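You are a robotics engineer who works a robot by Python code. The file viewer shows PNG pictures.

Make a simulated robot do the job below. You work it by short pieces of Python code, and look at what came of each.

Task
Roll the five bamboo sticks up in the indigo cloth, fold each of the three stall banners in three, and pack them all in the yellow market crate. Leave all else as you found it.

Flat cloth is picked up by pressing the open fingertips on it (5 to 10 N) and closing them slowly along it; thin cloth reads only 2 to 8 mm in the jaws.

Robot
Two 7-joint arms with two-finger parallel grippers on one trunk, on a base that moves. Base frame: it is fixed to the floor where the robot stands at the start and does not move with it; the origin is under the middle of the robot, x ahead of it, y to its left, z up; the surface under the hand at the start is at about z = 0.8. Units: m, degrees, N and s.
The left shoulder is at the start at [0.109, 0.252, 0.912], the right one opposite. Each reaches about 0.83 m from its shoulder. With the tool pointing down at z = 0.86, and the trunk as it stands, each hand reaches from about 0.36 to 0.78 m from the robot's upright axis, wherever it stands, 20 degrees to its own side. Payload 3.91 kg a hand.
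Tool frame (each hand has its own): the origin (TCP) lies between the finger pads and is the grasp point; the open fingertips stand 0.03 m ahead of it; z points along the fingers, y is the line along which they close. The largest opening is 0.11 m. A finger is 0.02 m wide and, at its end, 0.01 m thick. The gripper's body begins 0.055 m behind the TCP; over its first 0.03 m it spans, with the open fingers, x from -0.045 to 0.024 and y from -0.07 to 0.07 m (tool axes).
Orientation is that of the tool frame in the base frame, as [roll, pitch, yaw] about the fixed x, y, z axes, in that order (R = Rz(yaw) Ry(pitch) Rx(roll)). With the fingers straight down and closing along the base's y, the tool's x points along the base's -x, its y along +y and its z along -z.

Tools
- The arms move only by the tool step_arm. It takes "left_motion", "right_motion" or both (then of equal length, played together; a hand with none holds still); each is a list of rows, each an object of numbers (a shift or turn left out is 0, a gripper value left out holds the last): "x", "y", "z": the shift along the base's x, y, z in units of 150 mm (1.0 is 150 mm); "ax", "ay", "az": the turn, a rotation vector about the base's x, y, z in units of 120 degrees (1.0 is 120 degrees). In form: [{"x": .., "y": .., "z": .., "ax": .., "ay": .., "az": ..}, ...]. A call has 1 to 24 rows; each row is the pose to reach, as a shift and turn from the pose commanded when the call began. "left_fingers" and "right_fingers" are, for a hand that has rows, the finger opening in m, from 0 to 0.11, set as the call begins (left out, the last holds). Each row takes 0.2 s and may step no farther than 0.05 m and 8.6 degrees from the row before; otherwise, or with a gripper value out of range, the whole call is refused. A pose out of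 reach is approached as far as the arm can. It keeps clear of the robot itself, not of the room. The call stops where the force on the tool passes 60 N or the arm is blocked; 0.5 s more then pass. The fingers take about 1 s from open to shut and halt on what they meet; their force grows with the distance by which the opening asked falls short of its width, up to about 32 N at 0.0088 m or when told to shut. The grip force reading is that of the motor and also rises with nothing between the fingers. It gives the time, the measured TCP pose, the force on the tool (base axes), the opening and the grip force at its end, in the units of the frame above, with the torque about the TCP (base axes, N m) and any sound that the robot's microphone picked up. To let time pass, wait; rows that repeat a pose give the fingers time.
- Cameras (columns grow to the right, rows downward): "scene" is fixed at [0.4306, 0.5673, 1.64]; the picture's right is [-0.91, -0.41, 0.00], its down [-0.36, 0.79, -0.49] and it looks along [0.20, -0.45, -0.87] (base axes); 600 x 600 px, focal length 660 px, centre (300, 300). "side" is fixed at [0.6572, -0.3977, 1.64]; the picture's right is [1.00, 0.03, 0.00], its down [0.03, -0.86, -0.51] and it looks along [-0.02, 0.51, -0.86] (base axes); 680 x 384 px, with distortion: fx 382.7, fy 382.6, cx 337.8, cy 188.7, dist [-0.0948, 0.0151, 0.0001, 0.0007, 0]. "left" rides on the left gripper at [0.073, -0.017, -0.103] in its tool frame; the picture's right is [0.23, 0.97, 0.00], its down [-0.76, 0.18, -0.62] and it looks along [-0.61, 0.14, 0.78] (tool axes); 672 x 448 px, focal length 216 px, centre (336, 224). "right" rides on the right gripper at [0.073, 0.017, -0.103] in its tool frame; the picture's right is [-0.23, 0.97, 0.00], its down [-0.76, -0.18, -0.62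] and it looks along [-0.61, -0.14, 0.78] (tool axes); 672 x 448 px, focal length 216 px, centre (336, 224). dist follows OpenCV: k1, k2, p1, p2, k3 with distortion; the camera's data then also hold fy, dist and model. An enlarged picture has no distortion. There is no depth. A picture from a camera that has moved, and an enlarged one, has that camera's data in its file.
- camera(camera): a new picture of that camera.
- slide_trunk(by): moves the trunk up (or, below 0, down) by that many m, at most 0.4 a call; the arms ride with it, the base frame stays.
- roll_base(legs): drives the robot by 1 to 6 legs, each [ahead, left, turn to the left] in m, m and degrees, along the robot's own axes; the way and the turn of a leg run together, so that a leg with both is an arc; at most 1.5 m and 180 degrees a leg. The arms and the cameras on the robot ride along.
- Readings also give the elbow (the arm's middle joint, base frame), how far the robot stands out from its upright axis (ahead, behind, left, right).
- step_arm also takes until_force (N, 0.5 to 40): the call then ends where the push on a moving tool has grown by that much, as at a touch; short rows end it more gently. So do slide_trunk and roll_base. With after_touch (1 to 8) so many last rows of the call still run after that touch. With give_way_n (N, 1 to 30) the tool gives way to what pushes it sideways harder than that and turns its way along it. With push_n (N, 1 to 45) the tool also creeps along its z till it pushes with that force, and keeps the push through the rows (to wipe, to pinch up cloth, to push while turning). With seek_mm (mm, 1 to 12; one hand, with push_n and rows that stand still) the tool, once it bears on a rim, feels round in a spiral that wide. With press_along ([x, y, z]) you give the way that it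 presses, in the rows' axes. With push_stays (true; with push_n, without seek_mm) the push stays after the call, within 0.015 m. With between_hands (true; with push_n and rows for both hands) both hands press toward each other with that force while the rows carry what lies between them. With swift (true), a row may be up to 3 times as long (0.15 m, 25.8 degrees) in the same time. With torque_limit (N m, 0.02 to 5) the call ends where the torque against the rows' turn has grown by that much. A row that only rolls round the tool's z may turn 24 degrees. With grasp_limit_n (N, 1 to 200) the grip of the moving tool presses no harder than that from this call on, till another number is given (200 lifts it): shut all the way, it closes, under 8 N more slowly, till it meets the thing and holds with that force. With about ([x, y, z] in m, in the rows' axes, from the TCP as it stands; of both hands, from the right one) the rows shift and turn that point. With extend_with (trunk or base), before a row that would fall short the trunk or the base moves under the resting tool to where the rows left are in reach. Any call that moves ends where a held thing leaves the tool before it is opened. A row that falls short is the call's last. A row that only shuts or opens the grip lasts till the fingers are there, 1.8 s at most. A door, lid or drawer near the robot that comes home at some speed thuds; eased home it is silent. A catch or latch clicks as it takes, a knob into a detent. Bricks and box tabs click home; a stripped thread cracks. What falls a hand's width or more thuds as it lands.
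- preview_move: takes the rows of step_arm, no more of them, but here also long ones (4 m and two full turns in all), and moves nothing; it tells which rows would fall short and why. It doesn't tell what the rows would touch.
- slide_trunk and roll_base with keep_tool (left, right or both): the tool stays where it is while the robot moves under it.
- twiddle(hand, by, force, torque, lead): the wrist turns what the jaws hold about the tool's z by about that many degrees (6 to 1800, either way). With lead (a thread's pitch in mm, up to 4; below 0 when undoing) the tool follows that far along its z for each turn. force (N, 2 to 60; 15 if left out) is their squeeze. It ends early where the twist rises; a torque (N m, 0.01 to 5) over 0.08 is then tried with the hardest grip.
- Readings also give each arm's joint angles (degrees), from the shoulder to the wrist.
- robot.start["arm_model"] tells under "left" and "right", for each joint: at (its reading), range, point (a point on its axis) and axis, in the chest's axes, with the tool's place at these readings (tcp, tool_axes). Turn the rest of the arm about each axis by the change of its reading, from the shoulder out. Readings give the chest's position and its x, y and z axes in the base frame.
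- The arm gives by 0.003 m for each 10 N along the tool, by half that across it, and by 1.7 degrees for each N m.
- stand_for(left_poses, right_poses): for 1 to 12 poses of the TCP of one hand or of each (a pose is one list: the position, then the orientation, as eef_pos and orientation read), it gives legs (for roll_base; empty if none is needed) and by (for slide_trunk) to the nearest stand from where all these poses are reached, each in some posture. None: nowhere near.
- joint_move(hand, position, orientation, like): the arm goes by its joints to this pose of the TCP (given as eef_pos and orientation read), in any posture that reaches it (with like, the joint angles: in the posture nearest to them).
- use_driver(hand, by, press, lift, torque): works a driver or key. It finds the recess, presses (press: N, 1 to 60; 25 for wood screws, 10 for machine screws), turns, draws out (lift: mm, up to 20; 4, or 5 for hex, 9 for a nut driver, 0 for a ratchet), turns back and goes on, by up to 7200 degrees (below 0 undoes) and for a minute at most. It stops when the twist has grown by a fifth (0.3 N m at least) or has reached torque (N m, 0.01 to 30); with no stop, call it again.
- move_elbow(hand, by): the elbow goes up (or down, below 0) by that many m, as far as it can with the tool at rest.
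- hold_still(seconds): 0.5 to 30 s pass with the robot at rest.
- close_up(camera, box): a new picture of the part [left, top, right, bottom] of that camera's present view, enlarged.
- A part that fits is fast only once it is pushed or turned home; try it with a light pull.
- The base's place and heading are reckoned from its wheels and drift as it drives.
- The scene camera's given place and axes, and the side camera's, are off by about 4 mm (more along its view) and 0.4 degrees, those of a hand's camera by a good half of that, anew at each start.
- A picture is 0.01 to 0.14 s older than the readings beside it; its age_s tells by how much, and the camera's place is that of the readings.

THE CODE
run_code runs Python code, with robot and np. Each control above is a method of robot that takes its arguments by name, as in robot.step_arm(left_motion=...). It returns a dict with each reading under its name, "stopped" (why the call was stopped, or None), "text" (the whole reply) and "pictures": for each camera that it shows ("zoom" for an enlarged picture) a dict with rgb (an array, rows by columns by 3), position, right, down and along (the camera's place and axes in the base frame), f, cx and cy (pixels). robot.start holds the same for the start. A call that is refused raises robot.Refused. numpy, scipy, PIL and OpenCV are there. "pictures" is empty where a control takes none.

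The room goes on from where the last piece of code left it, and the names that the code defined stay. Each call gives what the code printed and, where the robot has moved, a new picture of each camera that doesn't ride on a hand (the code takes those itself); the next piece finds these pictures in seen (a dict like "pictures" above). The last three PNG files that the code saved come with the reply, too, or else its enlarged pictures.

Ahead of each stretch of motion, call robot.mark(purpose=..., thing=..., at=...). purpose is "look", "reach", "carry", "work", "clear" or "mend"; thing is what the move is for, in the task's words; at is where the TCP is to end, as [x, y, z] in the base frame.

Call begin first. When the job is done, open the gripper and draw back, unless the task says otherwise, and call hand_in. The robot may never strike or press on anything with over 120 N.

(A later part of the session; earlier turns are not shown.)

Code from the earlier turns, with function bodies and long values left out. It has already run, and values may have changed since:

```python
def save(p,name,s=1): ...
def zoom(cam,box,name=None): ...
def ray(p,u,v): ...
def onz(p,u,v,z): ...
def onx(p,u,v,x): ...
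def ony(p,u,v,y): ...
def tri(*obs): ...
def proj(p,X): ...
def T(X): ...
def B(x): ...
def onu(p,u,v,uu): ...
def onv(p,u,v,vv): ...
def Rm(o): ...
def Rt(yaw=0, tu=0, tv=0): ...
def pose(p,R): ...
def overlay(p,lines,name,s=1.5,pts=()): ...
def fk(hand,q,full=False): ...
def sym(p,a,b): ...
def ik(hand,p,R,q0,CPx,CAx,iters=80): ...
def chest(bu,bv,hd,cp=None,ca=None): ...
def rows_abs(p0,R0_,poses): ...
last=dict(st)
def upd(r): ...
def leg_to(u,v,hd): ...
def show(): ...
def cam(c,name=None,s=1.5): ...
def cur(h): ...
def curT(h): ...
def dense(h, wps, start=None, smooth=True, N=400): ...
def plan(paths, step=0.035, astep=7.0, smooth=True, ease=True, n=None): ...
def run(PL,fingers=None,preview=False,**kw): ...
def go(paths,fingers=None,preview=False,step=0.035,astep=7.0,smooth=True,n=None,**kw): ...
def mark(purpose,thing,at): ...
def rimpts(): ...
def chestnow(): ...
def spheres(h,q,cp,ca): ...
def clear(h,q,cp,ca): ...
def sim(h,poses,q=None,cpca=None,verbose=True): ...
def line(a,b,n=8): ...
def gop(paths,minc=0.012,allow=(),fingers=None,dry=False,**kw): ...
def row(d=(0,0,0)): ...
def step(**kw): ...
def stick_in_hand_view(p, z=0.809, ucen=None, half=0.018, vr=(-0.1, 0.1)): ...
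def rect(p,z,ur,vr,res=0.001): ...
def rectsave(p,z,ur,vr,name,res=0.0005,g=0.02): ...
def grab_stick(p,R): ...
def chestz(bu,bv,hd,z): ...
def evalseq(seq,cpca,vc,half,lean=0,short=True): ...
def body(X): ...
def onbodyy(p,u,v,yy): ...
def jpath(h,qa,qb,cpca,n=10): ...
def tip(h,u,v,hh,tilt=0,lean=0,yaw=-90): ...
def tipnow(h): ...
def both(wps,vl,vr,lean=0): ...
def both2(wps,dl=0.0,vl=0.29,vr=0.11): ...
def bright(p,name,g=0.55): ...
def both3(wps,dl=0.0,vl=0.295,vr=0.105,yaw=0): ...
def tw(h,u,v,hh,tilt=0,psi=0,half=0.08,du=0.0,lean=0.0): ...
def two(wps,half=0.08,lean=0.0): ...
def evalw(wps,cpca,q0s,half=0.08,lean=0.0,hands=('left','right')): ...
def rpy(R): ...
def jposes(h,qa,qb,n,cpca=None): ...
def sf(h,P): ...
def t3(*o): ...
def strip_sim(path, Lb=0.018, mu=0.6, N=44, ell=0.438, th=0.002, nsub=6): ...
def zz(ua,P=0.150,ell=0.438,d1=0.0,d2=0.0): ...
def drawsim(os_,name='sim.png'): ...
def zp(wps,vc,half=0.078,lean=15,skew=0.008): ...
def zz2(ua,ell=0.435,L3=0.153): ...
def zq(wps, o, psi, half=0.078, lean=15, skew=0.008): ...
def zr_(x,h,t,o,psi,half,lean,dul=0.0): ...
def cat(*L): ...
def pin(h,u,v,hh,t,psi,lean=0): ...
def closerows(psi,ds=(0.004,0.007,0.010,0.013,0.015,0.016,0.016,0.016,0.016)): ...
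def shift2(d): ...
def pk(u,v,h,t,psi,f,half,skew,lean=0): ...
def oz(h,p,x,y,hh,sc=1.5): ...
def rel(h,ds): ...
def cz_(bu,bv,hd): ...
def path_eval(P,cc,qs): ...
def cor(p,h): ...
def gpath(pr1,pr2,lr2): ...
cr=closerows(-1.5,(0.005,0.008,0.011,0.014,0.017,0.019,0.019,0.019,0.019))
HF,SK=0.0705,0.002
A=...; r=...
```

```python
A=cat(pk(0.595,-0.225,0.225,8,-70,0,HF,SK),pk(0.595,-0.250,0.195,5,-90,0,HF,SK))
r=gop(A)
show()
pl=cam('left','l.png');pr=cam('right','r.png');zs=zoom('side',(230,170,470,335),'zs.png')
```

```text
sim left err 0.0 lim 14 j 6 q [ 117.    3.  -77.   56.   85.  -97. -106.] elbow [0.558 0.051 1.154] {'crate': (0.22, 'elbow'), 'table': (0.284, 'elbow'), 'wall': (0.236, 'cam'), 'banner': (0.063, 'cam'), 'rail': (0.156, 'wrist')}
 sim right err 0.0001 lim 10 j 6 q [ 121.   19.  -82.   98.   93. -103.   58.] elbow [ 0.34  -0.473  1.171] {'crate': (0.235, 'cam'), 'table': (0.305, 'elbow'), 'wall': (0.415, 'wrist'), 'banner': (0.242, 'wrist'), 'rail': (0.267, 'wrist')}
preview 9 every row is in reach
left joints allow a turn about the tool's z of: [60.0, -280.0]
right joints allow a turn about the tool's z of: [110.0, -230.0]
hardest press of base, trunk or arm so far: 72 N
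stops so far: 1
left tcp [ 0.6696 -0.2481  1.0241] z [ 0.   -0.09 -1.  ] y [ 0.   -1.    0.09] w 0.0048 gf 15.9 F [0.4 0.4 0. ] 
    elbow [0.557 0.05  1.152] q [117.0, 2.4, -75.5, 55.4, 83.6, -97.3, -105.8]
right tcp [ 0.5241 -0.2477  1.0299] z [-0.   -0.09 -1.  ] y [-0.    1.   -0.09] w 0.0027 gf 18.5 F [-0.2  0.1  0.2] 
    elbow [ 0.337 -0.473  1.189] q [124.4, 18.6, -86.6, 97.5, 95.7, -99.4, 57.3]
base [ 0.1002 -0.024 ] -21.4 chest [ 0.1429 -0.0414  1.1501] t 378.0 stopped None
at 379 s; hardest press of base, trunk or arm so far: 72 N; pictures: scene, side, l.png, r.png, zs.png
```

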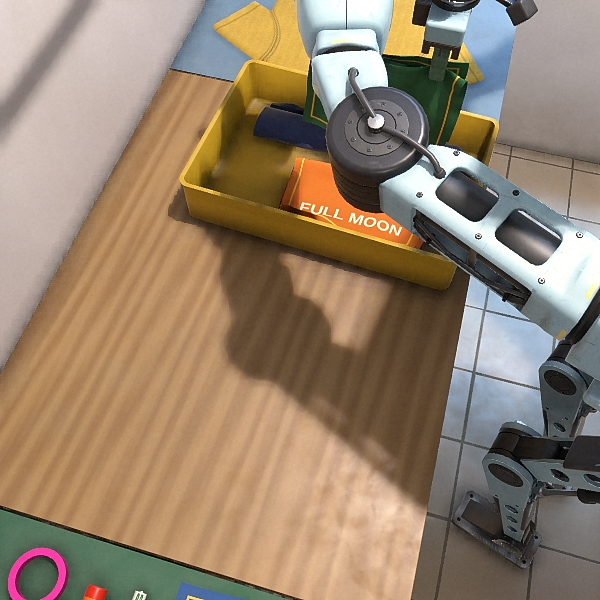

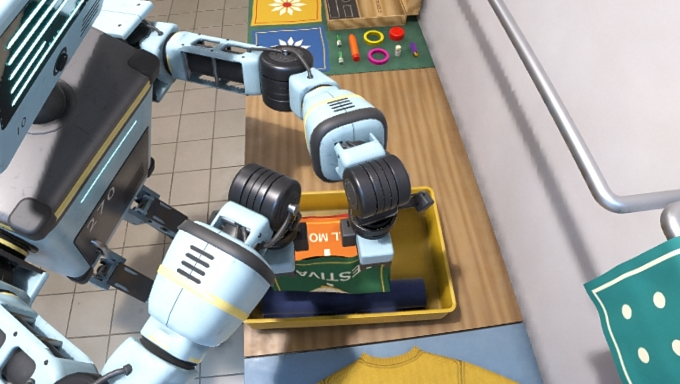

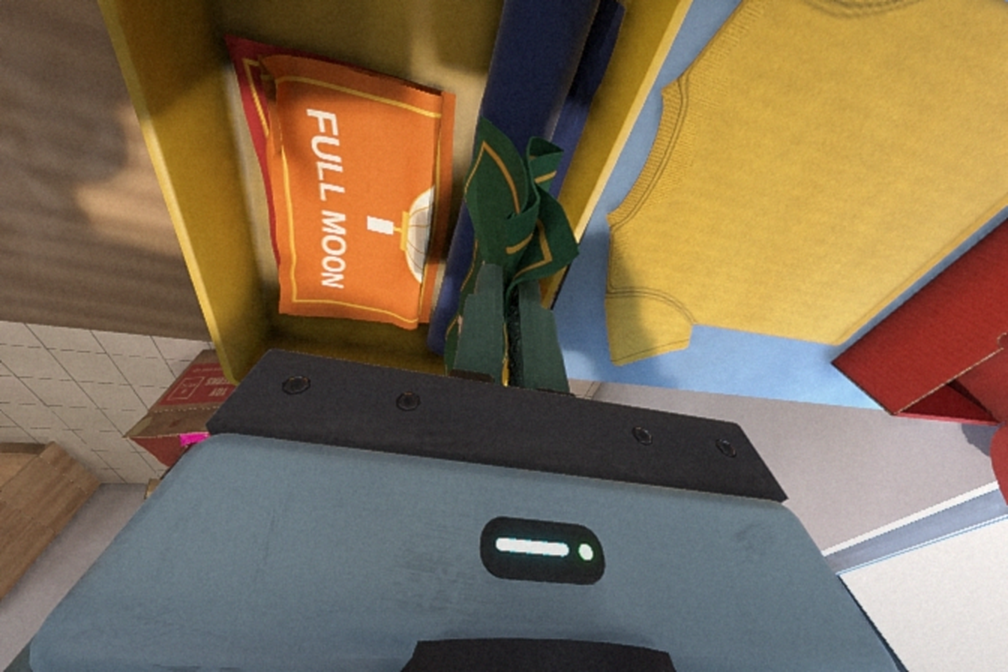

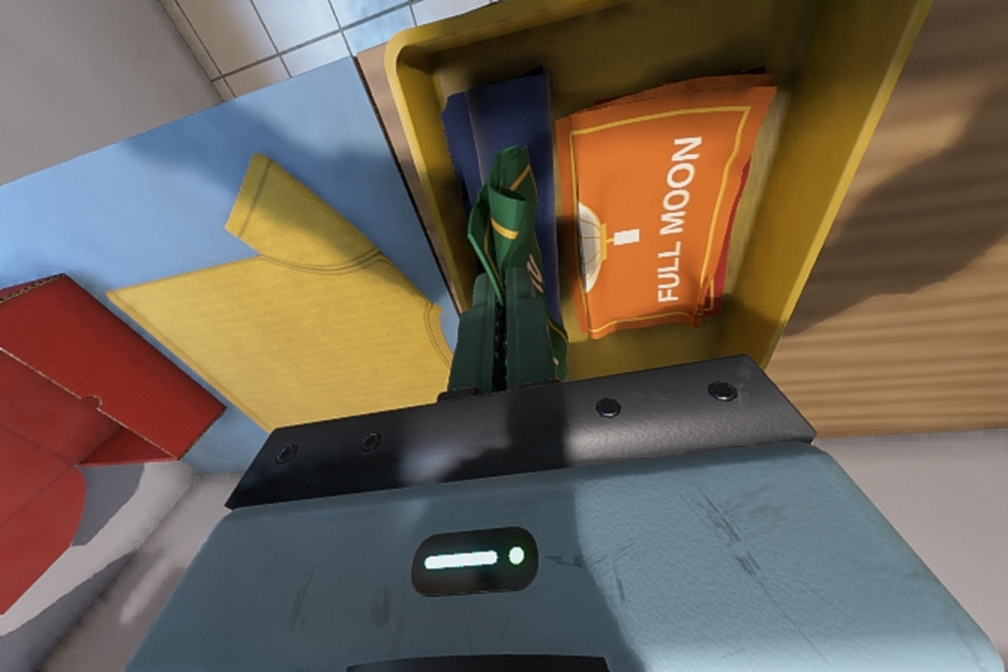

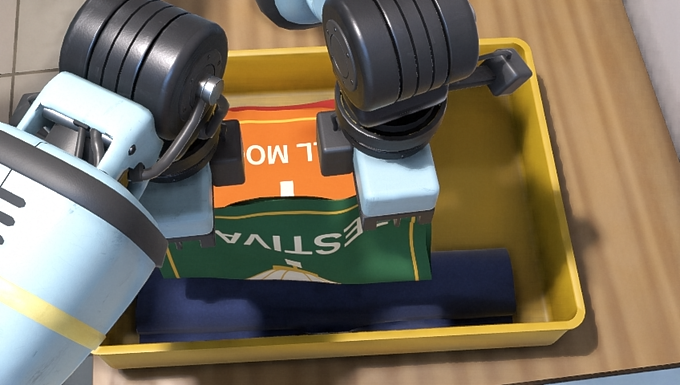

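```python
for x,y in[(228,37),(262,57),(455,93),(443,92),(281,315),(416,328),(268,180)]: print('L',x,y,oz('left',pl,x,y,0.018))
for x,y in[(556,121),(570,116),(777,87),(592,337),(700,325),(722,310),(750,170)]: print('R',x,y,oz('right',pr,x,y,0.018))
print('rim L',[oz('left',pl,x,y,0.078) for x,y in[(118,0),(165,170),(218,330)]],'rim R',[oz('right',pr,x,y,0.078) for x,y in[(912,0),(840,180),(770,340)]])
print('roll edge',[oz('left',pl,x,y,0.03) for x,y in[(503,0),(478,130),(432,330)]],[oz('right',pr,x,y,0.03) for x,y in[(548,72),(555,200)]])
zc=zoom('scene',(280,30,480,230),'zc.png')
```

```text
L 228 37 [0.717, -0.065]
L 262 57 [0.711, -0.084]
L 455 93 [0.721, -0.215]
L 443 92 [0.72, -0.206]
L 281 315 [0.485, -0.057]
L 416 328 [0.49, -0.201]
L 268 180 [0.628, -0.072]
R 556 121 [0.485, -0.216]
R 570 116 [0.485, -0.205]
R 777 87 [0.499, -0.06]
R 592 337 [0.712, -0.201]
R 700 325 [0.713, -0.083]
R 722 310 [0.695, -0.063]
R 750 170 [0.553, -0.066]
rim L [[0.724, -0.048], [0.643, -0.04], [0.508, -0.034]] rim R [[0.466, -0.039], [0.551, -0.04], [0.689, -0.047]]
roll edge [[0.776, -0.238], [0.703, -0.235], [0.5, -0.219]] [[0.454, -0.218], [0.542, -0.225]]
at 379 s; hardest press of base, trunk or arm so far: 72 N; pictures: zc.png
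```

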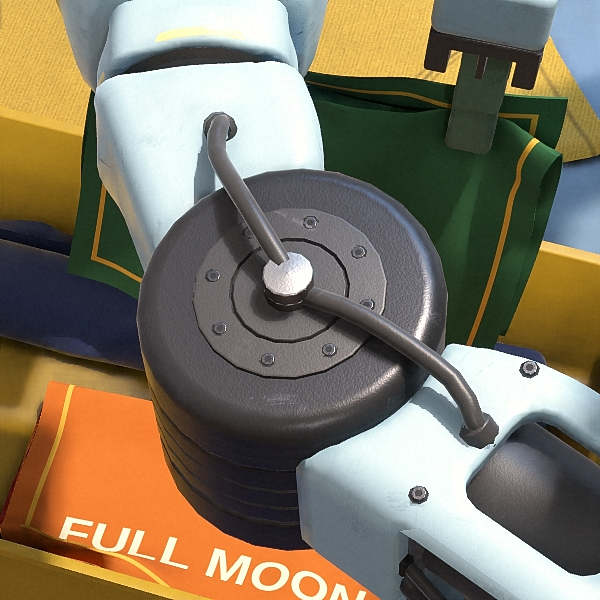

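```python
try:
    print('far lower',t3((zc,69,272),(zs,432,281)),t3((zc,69,272),(cor(pl,'left'),483/1.5,118/1.5)),t3((zs,432,281),(cor(pl,'left'),483/1.5,118/1.5)))
except Exception as e: print(e)
zl=zoom('left',(240,40,440,200),'zl.png');zr=zoom('right',(260,70,420,260),'zr.png')
for h in('left','right'): print(h,tipnow(h))
```

```text
far lower (array([ 0.7283, -0.2763,  0.8267]), [0.0025, 0.0025]) (array([ 0.7146, -0.2353,  0.8692]), [0.0004, 0.0004]) (array([ 0.7226, -0.2525,  0.7857]), [0.0199, 0.0199])
left [ 0.6656 -0.2508  0.1947]
right [ 0.524  -0.2505  0.1964]
at 379 s; hardest press of base, trunk or arm so far: 72 N; pictures: zl.png, zr.png
```

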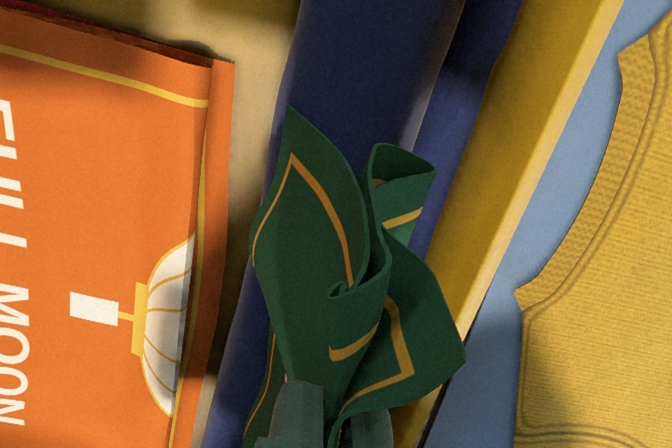

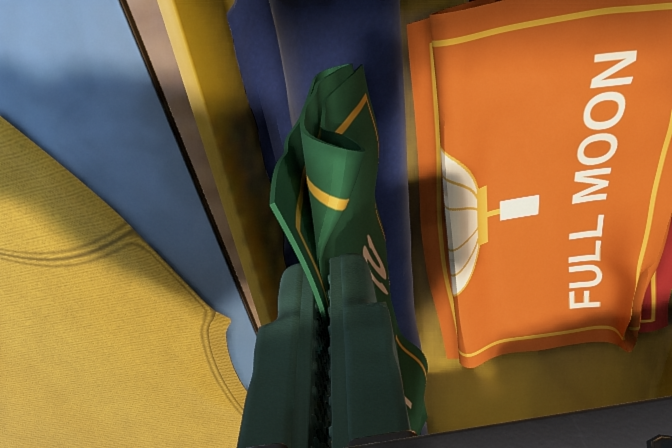

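```python
A=cat(pk(0.596,-0.238,0.170,5,-90,0,HF,SK),pk(0.597,-0.197,0.142,5,-90,0,HF,SK),pk(0.597,-0.153,0.108,4,-90,0.2,HF,SK),pk(0.598,-0.114,0.066,2,-90,0.6,HF,SK),pk(0.598,-0.091,0.034,0,-90,1,HF,SK))
r=gop(A,step=0.016)
show()
pl=cam('left','l.png');pr=cam('right','r.png');zs=zoom('side',(230,170,470,335),'zs.png')
```

```text
sim left err 0.0001 lim 18 j 6 q [ 101.   29.  -82.   85.   77.  -89. -103.] elbow [0.577 0.201 1.064] {'crate': (0.073, 'cam'), 'table': (0.147, 'cam'), 'wall': (0.233, 'cam'), 'banner': (0.062, 'cam'), 'rail': (0.164, 'wrist')}
 sim right err 0.0001 lim 16 j 6 q [109.  -2. -96.  87.  83. -84.  69.] elbow [ 0.388 -0.363  1.094] {'crate': (0.078, 'cam'), 'table': (0.151, 'cam'), 'wall': (0.418, 'wrist'), 'banner': (0.245, 'wrist'), 'rail': (0.288, 'wrist')}
preview 16 every row is in reach
left joints allow a turn about the tool's z of: [70.0, -290.0]
right joints allow a turn about the tool's z of: [100.0, -240.0]
hardest press of base, trunk or arm so far: 72 N
stops so far: 1
left tcp [ 0.6727 -0.0917  0.8636] z [-0. -0. -1.] y [ 0. -1.  0.] w 0.0048 gf 15.7 F [0.  0.1 0.3] 
    elbow [0.578 0.202 1.066] q [101.4, 28.8, -82.7, 85.4, 77.1, -88.8, -102.6]
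right tcp [ 0.5275 -0.0898  0.8675] z [ 0.  0. -1.] y [0. 1. 0.] w 0.0027 gf 18.1 F [-0.2  0.   0.2] 
    elbow [ 0.387 -0.364  1.091] q [108.0, -2.1, -95.3, 87.0, 81.9, -84.4, 68.5]
base [ 0.1002 -0.024 ] -21.4 chest [ 0.1429 -0.0414  1.1502] t 382.1 stopped None
at 383 s; hardest press of base, trunk or arm so far: 72 N; pictures: scene, side, l.png, r.png, zs.png
```

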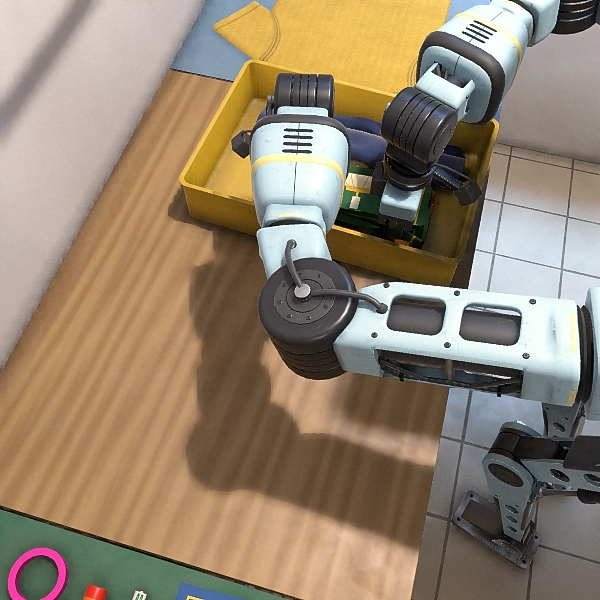

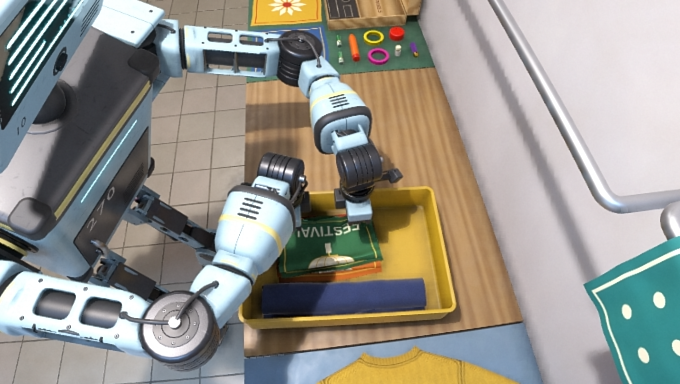

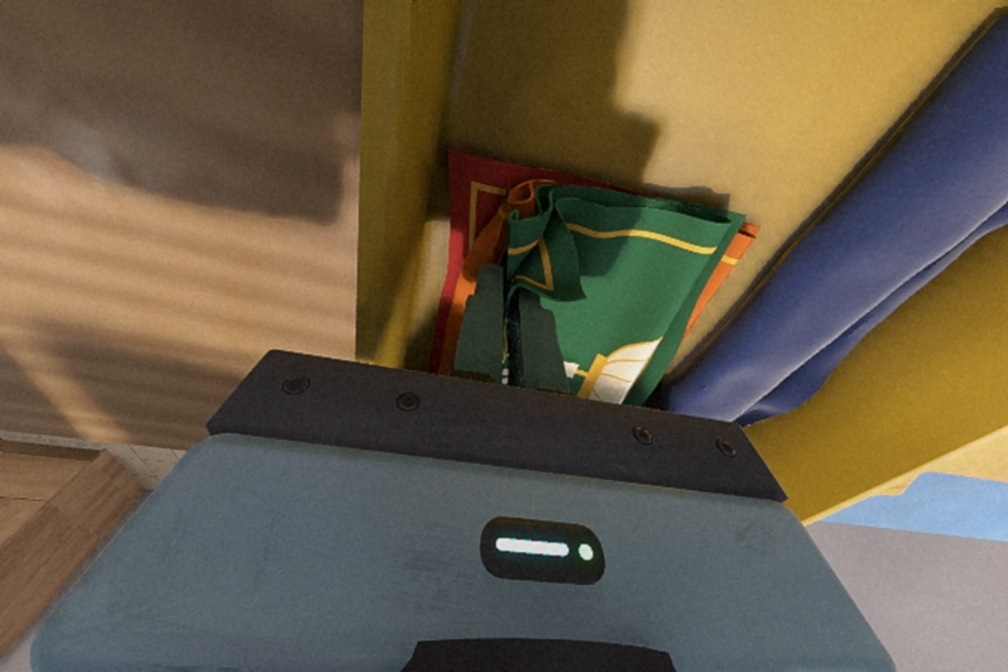

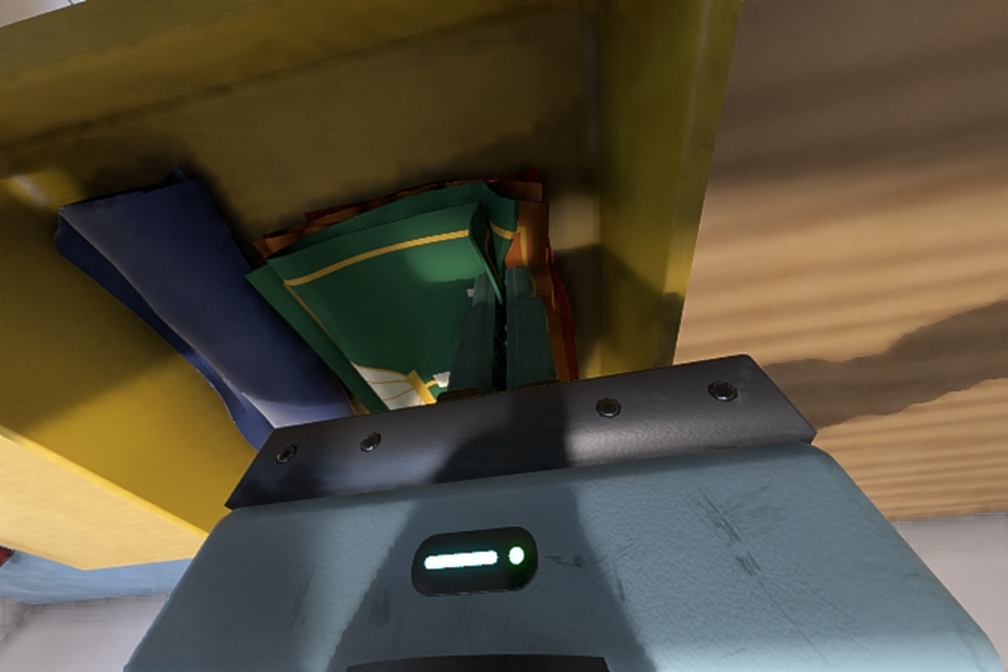

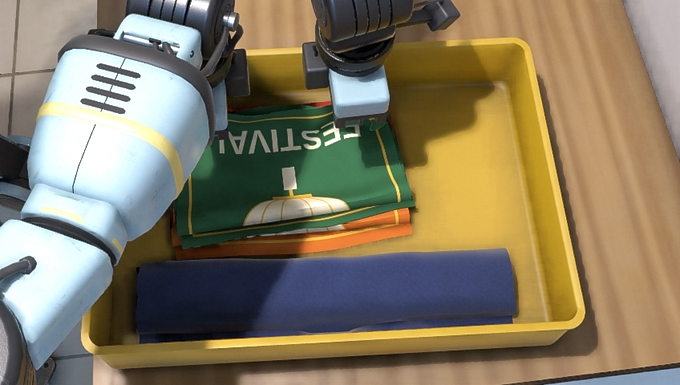

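```python
zl=zoom('left',(280,100,430,270),'zl.png');zr=zoom('right',(270,100,420,270),'zr.png')
print('wall foot',[oz('left',pl,x,y,0.004) for x,y in[(455,60),(430,200),(405,350)]],[oz('right',pr,x,y,0.004) for x,y in[(590,50),(595,200),(597,350)]])
print('rim',[oz('left',pl,x,y,0.078) for x,y in[(362,20),(358,200),(357,340)]],[oz('right',pr,x,y,0.078) for x,y in[(738,20),(705,200),(680,340)]])
for h in('left','right'): print(h,tipnow(h))
```

```text
wall foot [[0.743, -0.054], [0.689, -0.05], [0.589, -0.042]] [[0.453, -0.039], [0.509, -0.041], [0.606, -0.045]]
rim [[0.744, -0.044], [0.709, -0.042], [0.66, -0.04]] [[0.456, -0.026], [0.491, -0.027], [0.539, -0.029]]
left [ 0.6686 -0.0918  0.0341]
right [ 0.5275 -0.0896  0.0339]
at 383 s; hardest press of base, trunk or arm so far: 72 N; pictures: zl.png, zr.png
```

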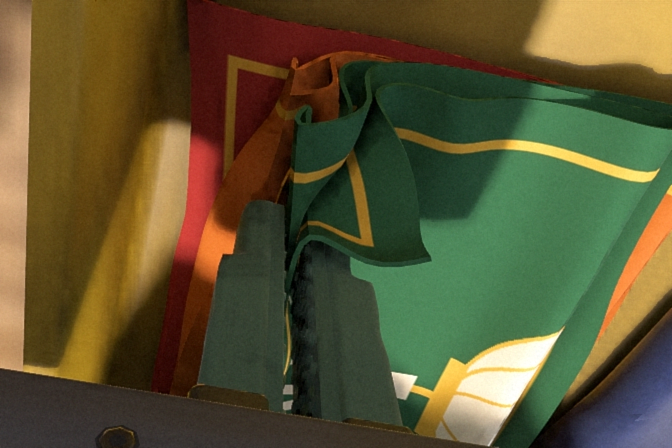

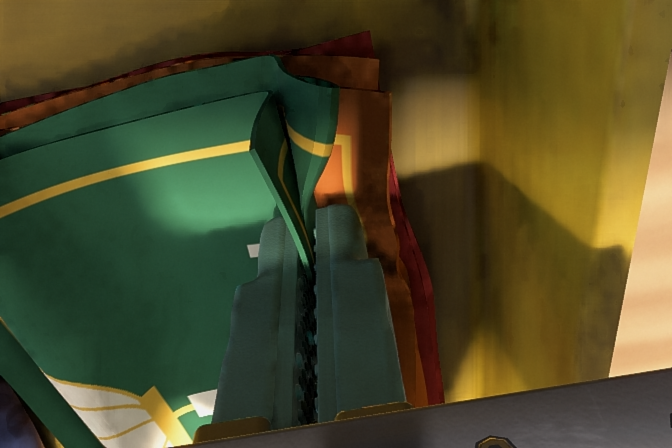

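```python
dl=[(0,0.002,0),(0,0.006,0.001),(0.002,0.009,0.002),(0.010,0.010,0.004),(0.021,0.010,0.007),(0.031,0.010,0.013),(0.036,0.011,0.026),(0.036,0.012,0.048),(0.032,0.016,0.078),(0.026,0.02,0.105),(0.024,0.022,0.118)]
dr=[(0,0.002,0),(0,0.006,0.001),(-0.001,0.010,0.002),(-0.005,0.012,0.004),(-0.011,0.013,0.007),(-0.017,0.013,0.013),(-0.020,0.014,0.026),(-0.021,0.014,0.048),(-0.021,0.016,0.078),(-0.021,0.02,0.105),(-0.021,0.022,0.118)]
PLa={'left':[(B(p),R) for p,R in rel('left',dl)],'right':[(B(p),R) for p,R in rel('right',dr)]}
for h in PLa: sim(h,PLa[h])
r=run(PLa,preview=True)
if 'every row is in reach' in r['text']:
    mark('clear','green stall banner',T(PLa['right'][-1][0]))
    r=run(PLa,fingers={'left':0.024,'right':0.024},grasp_limit_n=200)
show()
pl=cam('left','l.png');pr=cam('right','r.png');zs=zoom('side',(230,170,470,335),'zs.png')
```

```text
sim left err 0.0002 lim 16 j 6 q [ 112.   31.  -78.   85.   85.  -99. -106.] elbow [0.585 0.215 1.123] {'crate': (0.072, 'cam'), 'table': (0.146, 'cam'), 'wall': (0.196, 'cam'), 'banner': (0.039, 'cam'), 'rail': (0.166, 'wrist')}
 sim right err 0.0001 lim 19 j 2 q [118.  -4. -86.  92.  92. -94.  74.] elbow [ 0.393 -0.355  1.152] {'crate': (0.078, 'cam'), 'table': (0.15, 'cam'), 'wall': (0.418, 'wrist'), 'banner': (0.249, 'wrist'), 'rail': (0.32, 'wrist')}
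preview 11 every row is in reach
left joints allow a turn about the tool's z of: [60.0, -280.0]
right joints allow a turn about the tool's z of: [100.0, -240.0]
hardest press of base, trunk or arm so far: 72 N
stops so far: 1
left tcp [ 0.6961 -0.07    0.982 ] z [-0.  0. -1.] y [ 0. -1. -0.] w 0.024 gf 0.0 F [0.  0.1 0. ] 
    elbow [0.586 0.214 1.124] q [112.4, 31.3, -78.1, 84.6, 85.6, -99.6, -105.7]
right tcp [ 0.5064 -0.0681  0.9852] z [ 0. -0. -1.] y [ 0.  1. -0.] w 0.0237 gf 0.1 F [-0.2  0.1  0.2] 
    elbow [ 0.393 -0.355  1.155] q [118.8, -3.9, -86.2, 91.6, 92.2, -93.5, 74.2]
base [ 0.1002 -0.024 ] -21.4 chest [ 0.143  -0.0415  1.1486] t 385.7 stopped None
at 386 s; hardest press of base, trunk or arm so far: 72 N; pictures: scene, side, l.png, r.png, zs.png
```

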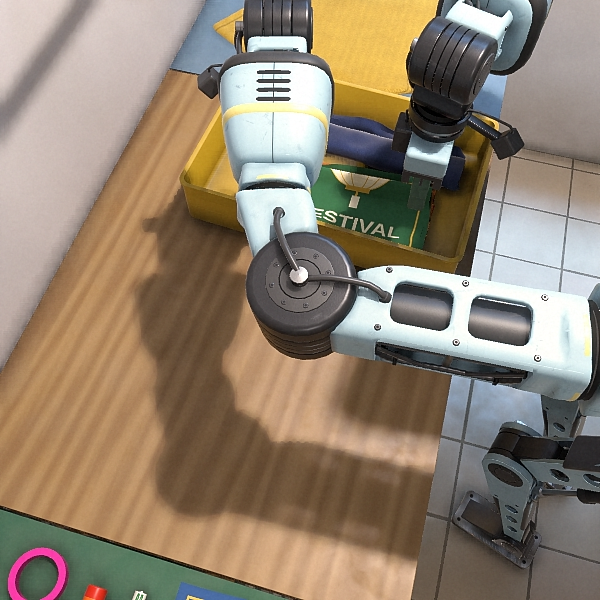

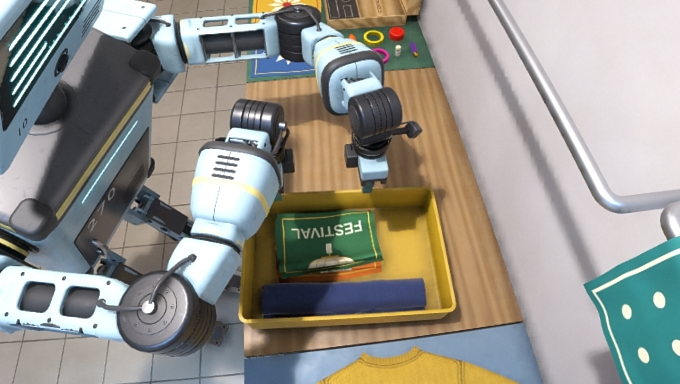

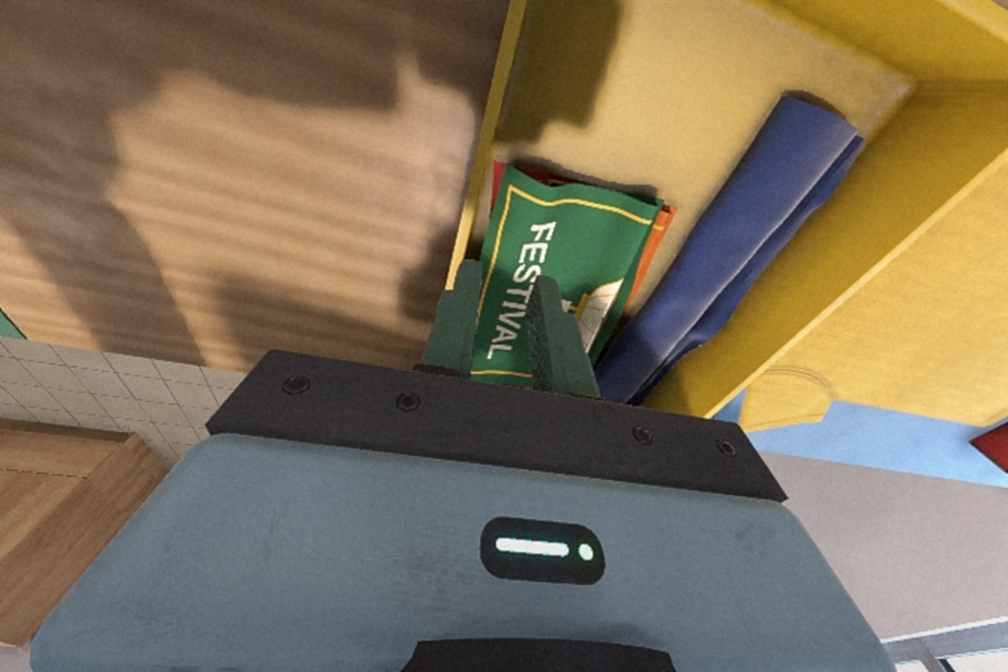

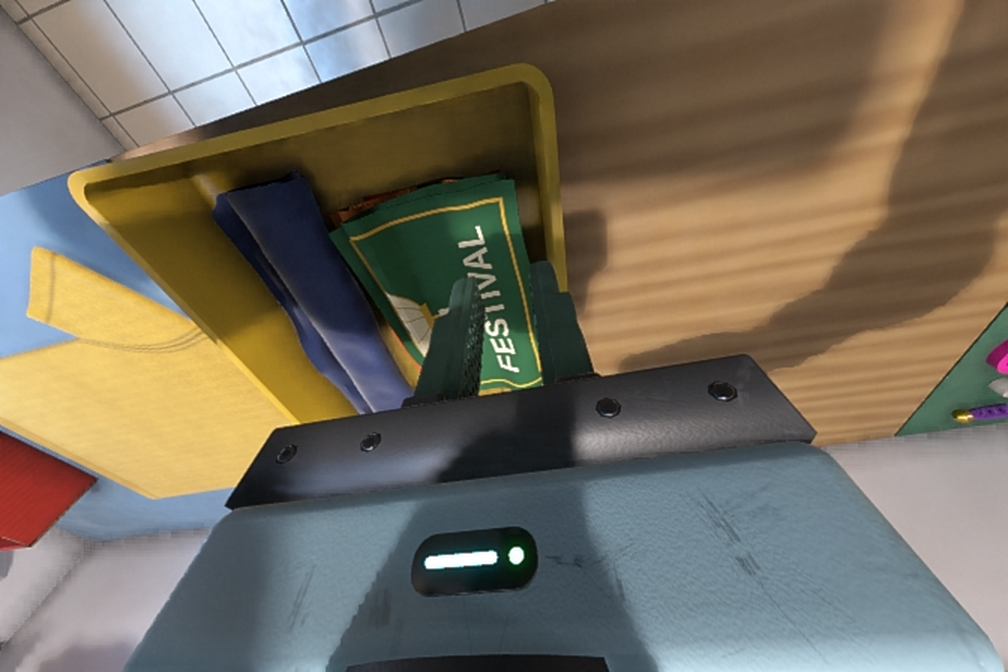

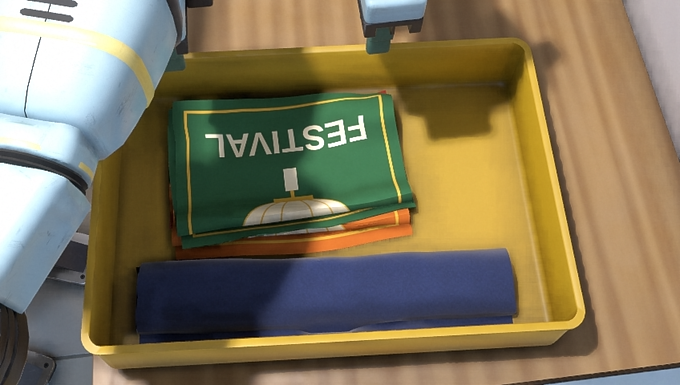

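```python
zl=zoom('left',(310,85,470,200),'zl.png');zr=zoom('right',(130,95,370,255),'zr.png');zl2=zoom('left',(460,40,610,150),'zl2.png')
```

```text
at 386 s; hardest press of base, trunk or arm so far: 72 N; pictures: zl.png, zr.png, zl2.png
```

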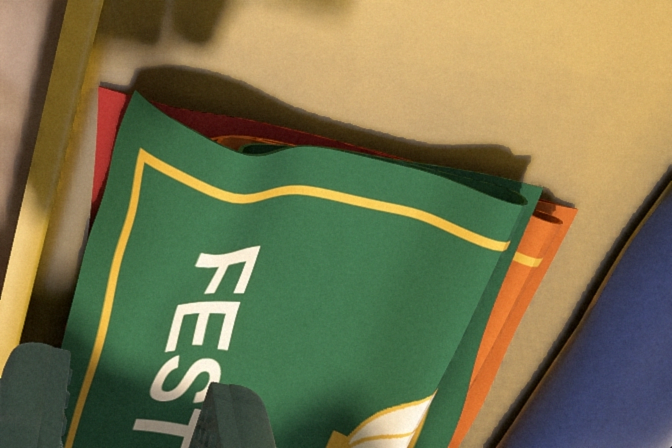

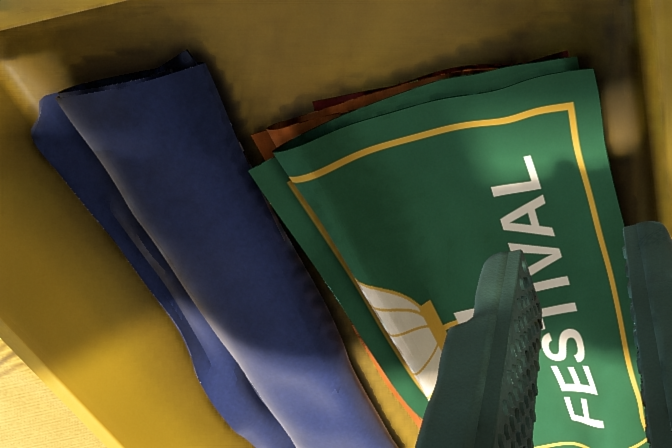

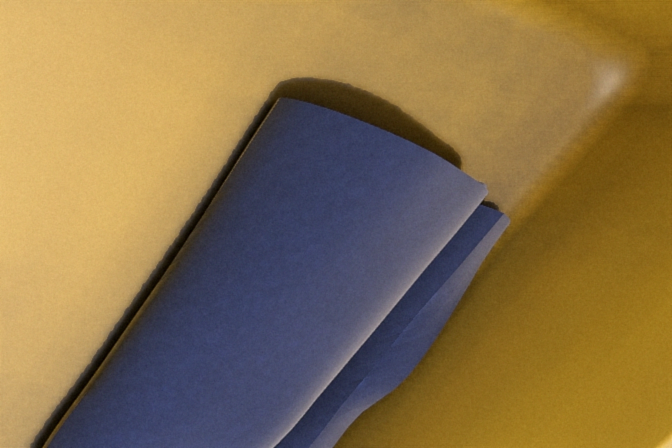

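```python
z1=zoom('side',(345,195,405,295),'z1.png');z2=zoom('side',(255,195,400,295),'z2.png');z3=zoom('left',(320,95,400,148),'z3.png')
print('green L',[oz('left',zl,x,y,0.022,1) for x,y in[(135,92),(245,150),(525,203),(543,186)]],'red',oz('left',zl,99,87,0.008,1),'orange',oz('left',zl,577,207,0.012,1),oz('left',zl,215,140,0.02,1))
print('green R',[oz('right',zr,x,y,0.022,1) for x,y in[(594,70),(578,58),(273,155),(249,170)]])
```

```text
green L [[0.718, -0.065], [0.711, -0.1], [0.716, -0.187], [0.722, -0.19]] red [0.714, -0.055] orange [0.717, -0.208] [0.711, -0.091]
green R [[0.493, -0.058], [0.487, -0.064], [0.495, -0.202], [0.498, -0.216]]
at 386 s; hardest press of base, trunk or arm so far: 72 N; pictures: z1.png, z2.png, z3.png
```

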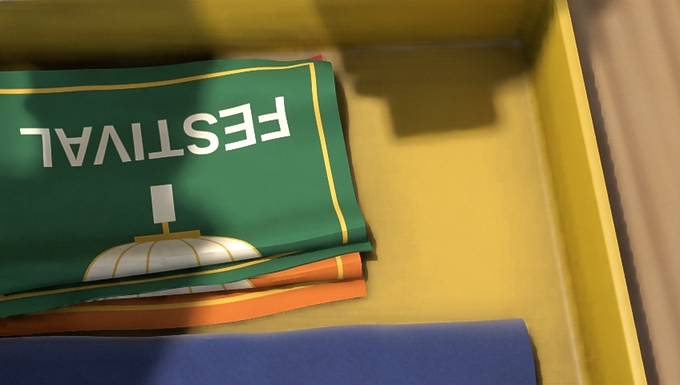

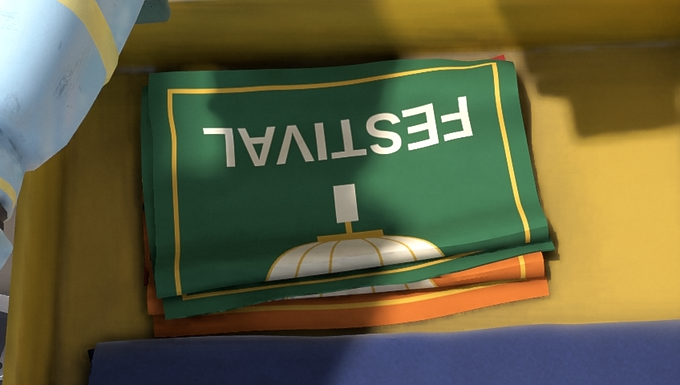

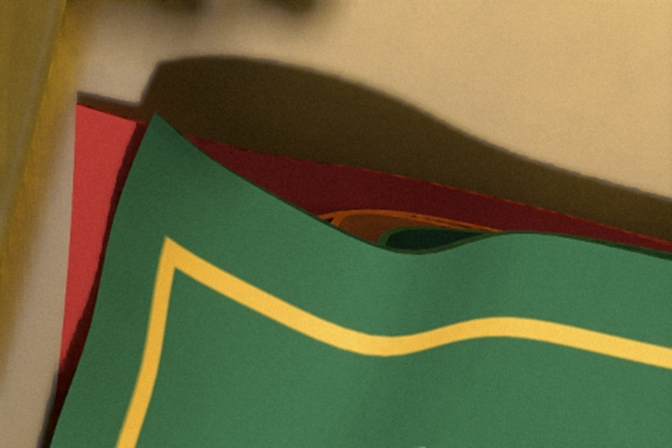

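```python
print('corner wall side',t3((cor(z3,'left'),157,113),(z1,331,61)))
print('border corner',t3((cor(z3,'left'),168,242),(z1,313,64)))
print('corner roll side',t3((cor(zl,'left'),543,186),(z1,371,251)))
print('red corner',t3((cor(z3,'left'),77,103),(z1,321,55)))
print('orange corner',t3((cor(zl,'left'),577,207),(z1,366,297)))
print('F top',t3((cor(zl,'left'),260,247),(z1,289,135)),'F foot',t3((cor(zl,'left'),202,254),(z1,284,97)))
z4=zoom('right',(300,220,380,273),'z4.png')
z5=zoom('scene',(270,150,450,260),'z5.png')
z6=zoom('left',(305,90,465,260),'z6.png')
```

```text
corner wall side (array([ 0.7217, -0.0684,  0.8144]), [0.0053, 0.0053])
border corner (array([ 0.7087, -0.0733,  0.8233]), [0.0055, 0.0055])
corner roll side (array([ 0.7251, -0.1966,  0.8122]), [0.0053, 0.0053])
red corner (array([ 0.7181, -0.0578,  0.8034]), [0.005, 0.005])
orange corner (array([ 0.7194, -0.2192,  0.797 ]), [0.0056, 0.0056])
F top (array([ 0.6877, -0.1173,  0.8162]), [0.0052, 0.0052]) F foot (array([ 0.6864, -0.0978,  0.8311]), [0.0055, 0.0055])
at 386 s; hardest press of base, trunk or arm so far: 72 N; pictures: z4.png, z5.png, z6.png
```

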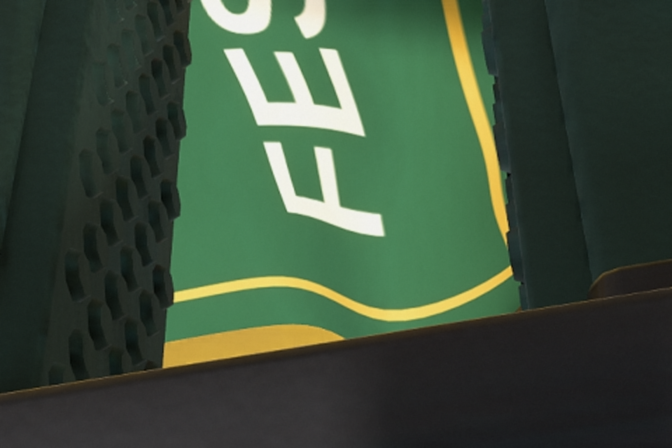

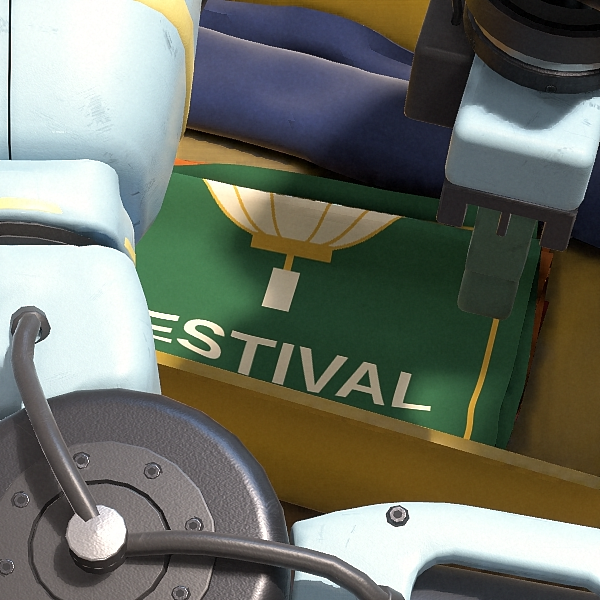

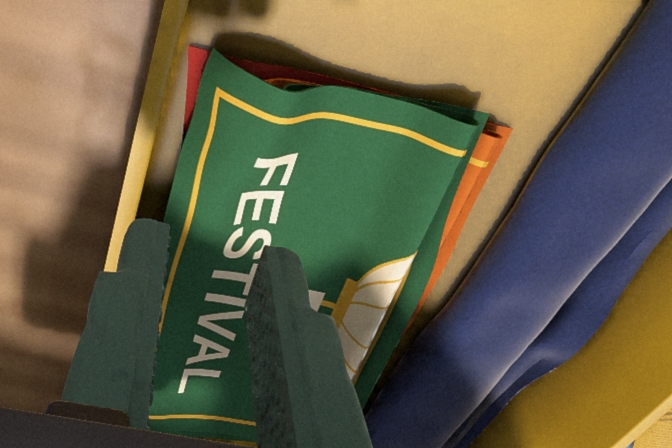

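```python
A={'left':[tw('left',0.64,0.02,0.185,3,-75,half=0),tw('left',0.53,0.15,0.21,8,-50,half=0)],
   'right':[tw('right',0.47,-0.09,0.185,2,-85,half=0),tw('right',0.41,-0.15,0.21,3,-75,half=0)]}
r=gop(A,dry=True)
```

```text
sim left err 0.0 lim 4 j 4 q [113.  82. -66. 140. 102. -97. -60.] elbow [0.44  0.462 1.147] {'crate': (0.194, 'cam'), 'table': (0.255, 'elbow'), 'wall': (0.218, 'cam'), 'banner': (0.046, 'cam'), 'rail': (0.167, 'wrist')}
 sim right err 0.0001 lim 14 j 6 q [ 123.   12.  -79.  118.  101. -101.   71.] elbow [ 0.358 -0.44   1.186] {'crate': (0.197, 'cam'), 'table': (0.275, 'cam'), 'wall': (0.445, 'wrist'), 'banner': (0.272, 'wrist'), 'rail': (0.323, 'wrist')}
preview 10 every row is in reach
at 386 s; hardest press of base, trunk or arm so far: 72 N; pictures: scene, side
```

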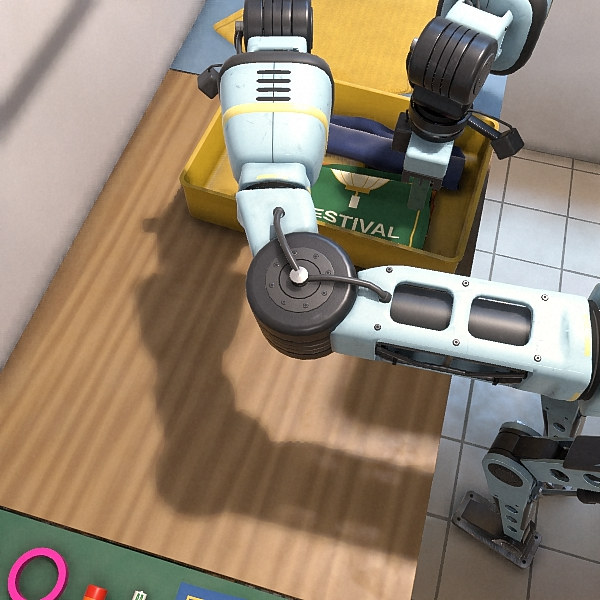

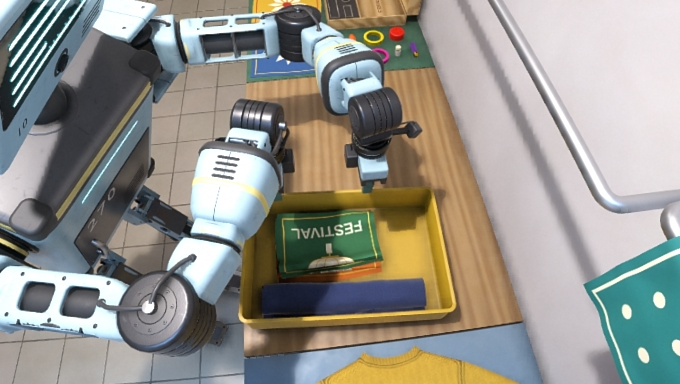

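```python
A={'left':[tw('left',0.66,0.0,0.185,3,-78,half=0),tw('left',0.595,0.09,0.215,8,-58,half=0)],
   'right':[tw('right',0.475,-0.085,0.185,2,-85,half=0),tw('right',0.425,-0.135,0.215,4,-75,half=0)]}
mark('clear','yellow market crate',A['right'][-1][0])
r=gop(A,fingers={'left':0.08,'right':0.08})
show()
zs=zoom('side',(230,170,470,335),'zs.png');zc=zoom('scene',(160,30,520,310),'zc.png');pl=cam('left','l.png')
```

```text
sim left err 0.0 lim 14 j 6 q [113.  66. -68. 125.  97. -99. -68.] elbow [0.508 0.401 1.141] {'crate': (0.196, 'cam'), 'table': (0.256, 'elbow'), 'wall': (0.216, 'cam'), 'banner': (0.044, 'cam'), 'rail': (0.165, 'wrist')}
 sim right err 0.0002 lim 14 j 6 q [ 124.    8.  -79.  114.  101. -101.   70.] elbow [ 0.367 -0.421  1.191] {'crate': (0.199, 'cam'), 'table': (0.277, 'cam'), 'wall': (0.446, 'wrist'), 'banner': (0.273, 'wrist'), 'rail': (0.323, 'wrist')}
preview 7 every row is in reach
left joints allow a turn about the tool's z of: [100.0, -240.0]
right joints allow a turn about the tool's z of: [120.0, -240.0]
hardest press of base, trunk or arm so far: 72 N
stops so far: 1
left tcp [0.5961 0.0936 1.044 ] z [ 0.08 -0.12 -0.99] y [ 0.52 -0.84  0.15] w 0.0801 gf 0.0 F [ 0.2 -0.   0.2] 
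    elbow [0.508 0.403 1.141] q [112.5, 66.7, -67.5, 125.3, 96.4, -98.6, -67.8]
right tcp [ 0.4242 -0.133   1.0482] z [ 0.02 -0.06 -1.  ] y [-0.25  0.97 -0.07] w 0.0795 gf 0.0 F [-0.2  0.4  0.3] 
    elbow [ 0.362 -0.423  1.209] q [127.6, 8.9, -82.2, 113.9, 102.3, -97.5, 69.7]
base [ 0.1002 -0.024 ] -21.4 chest [ 0.1429 -0.0416  1.1495] t 387.6 stopped None
at 388 s; hardest press of base, trunk or arm so far: 72 N; pictures: scene, side, zs.png, zc.png, l.png
```

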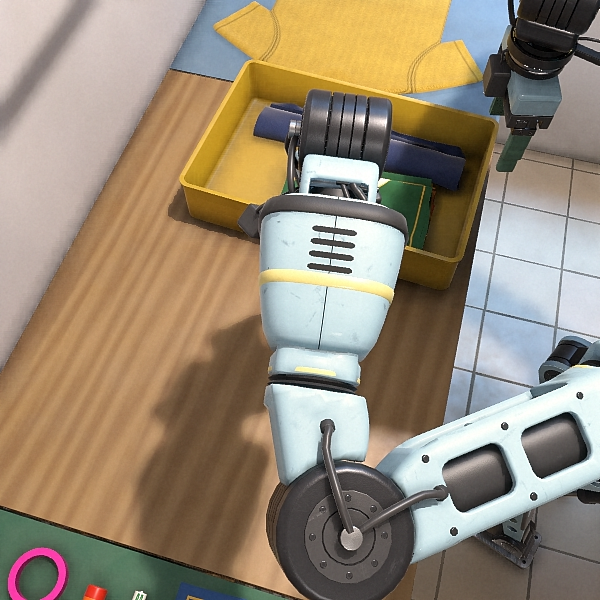

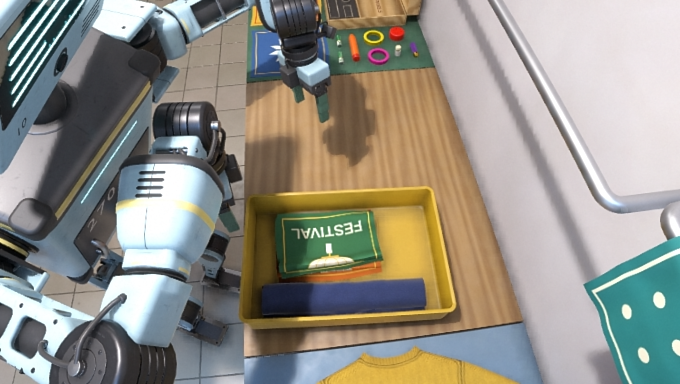

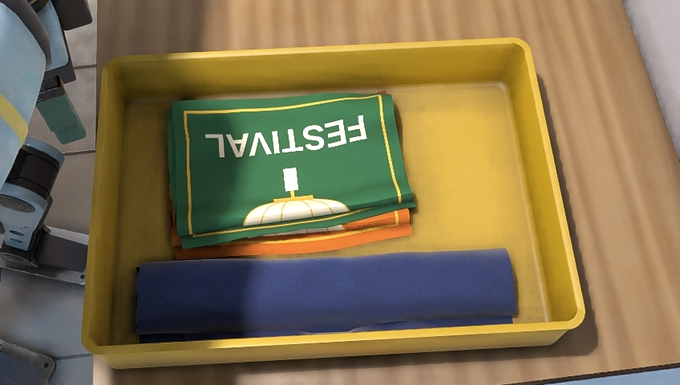

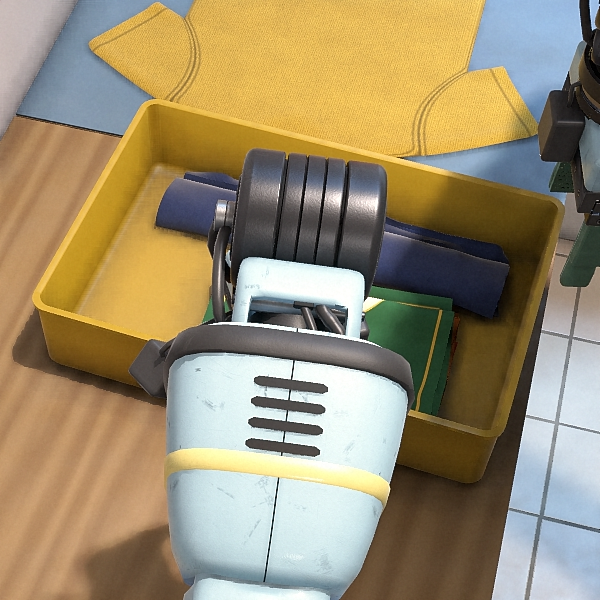

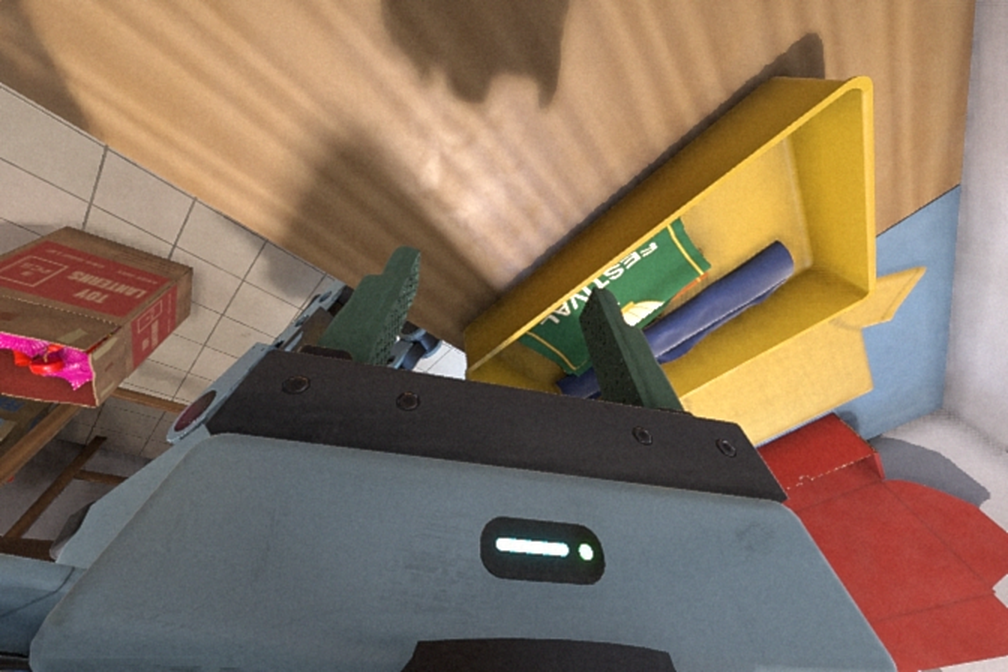

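```python
from PIL import Image
a=robot.start['pictures']['side']['rgb'];b=cam('side')['rgb']
Image.fromarray(np.vstack([a,b]).astype(np.uint8)).resize((1020,1152)).save('cmp.png')
a=robot.start['pictures']['scene']['rgb'];b=cam('scene')['rgb']
Image.fromarray(np.hstack([a,b]).astype(np.uint8)).save('cmp2.png')
pr=cam('right','r.png')
```

```text
at 388 s; hardest press of base, trunk or arm so far: 72 N; pictures: cmp.png, cmp2.png, r.png
```

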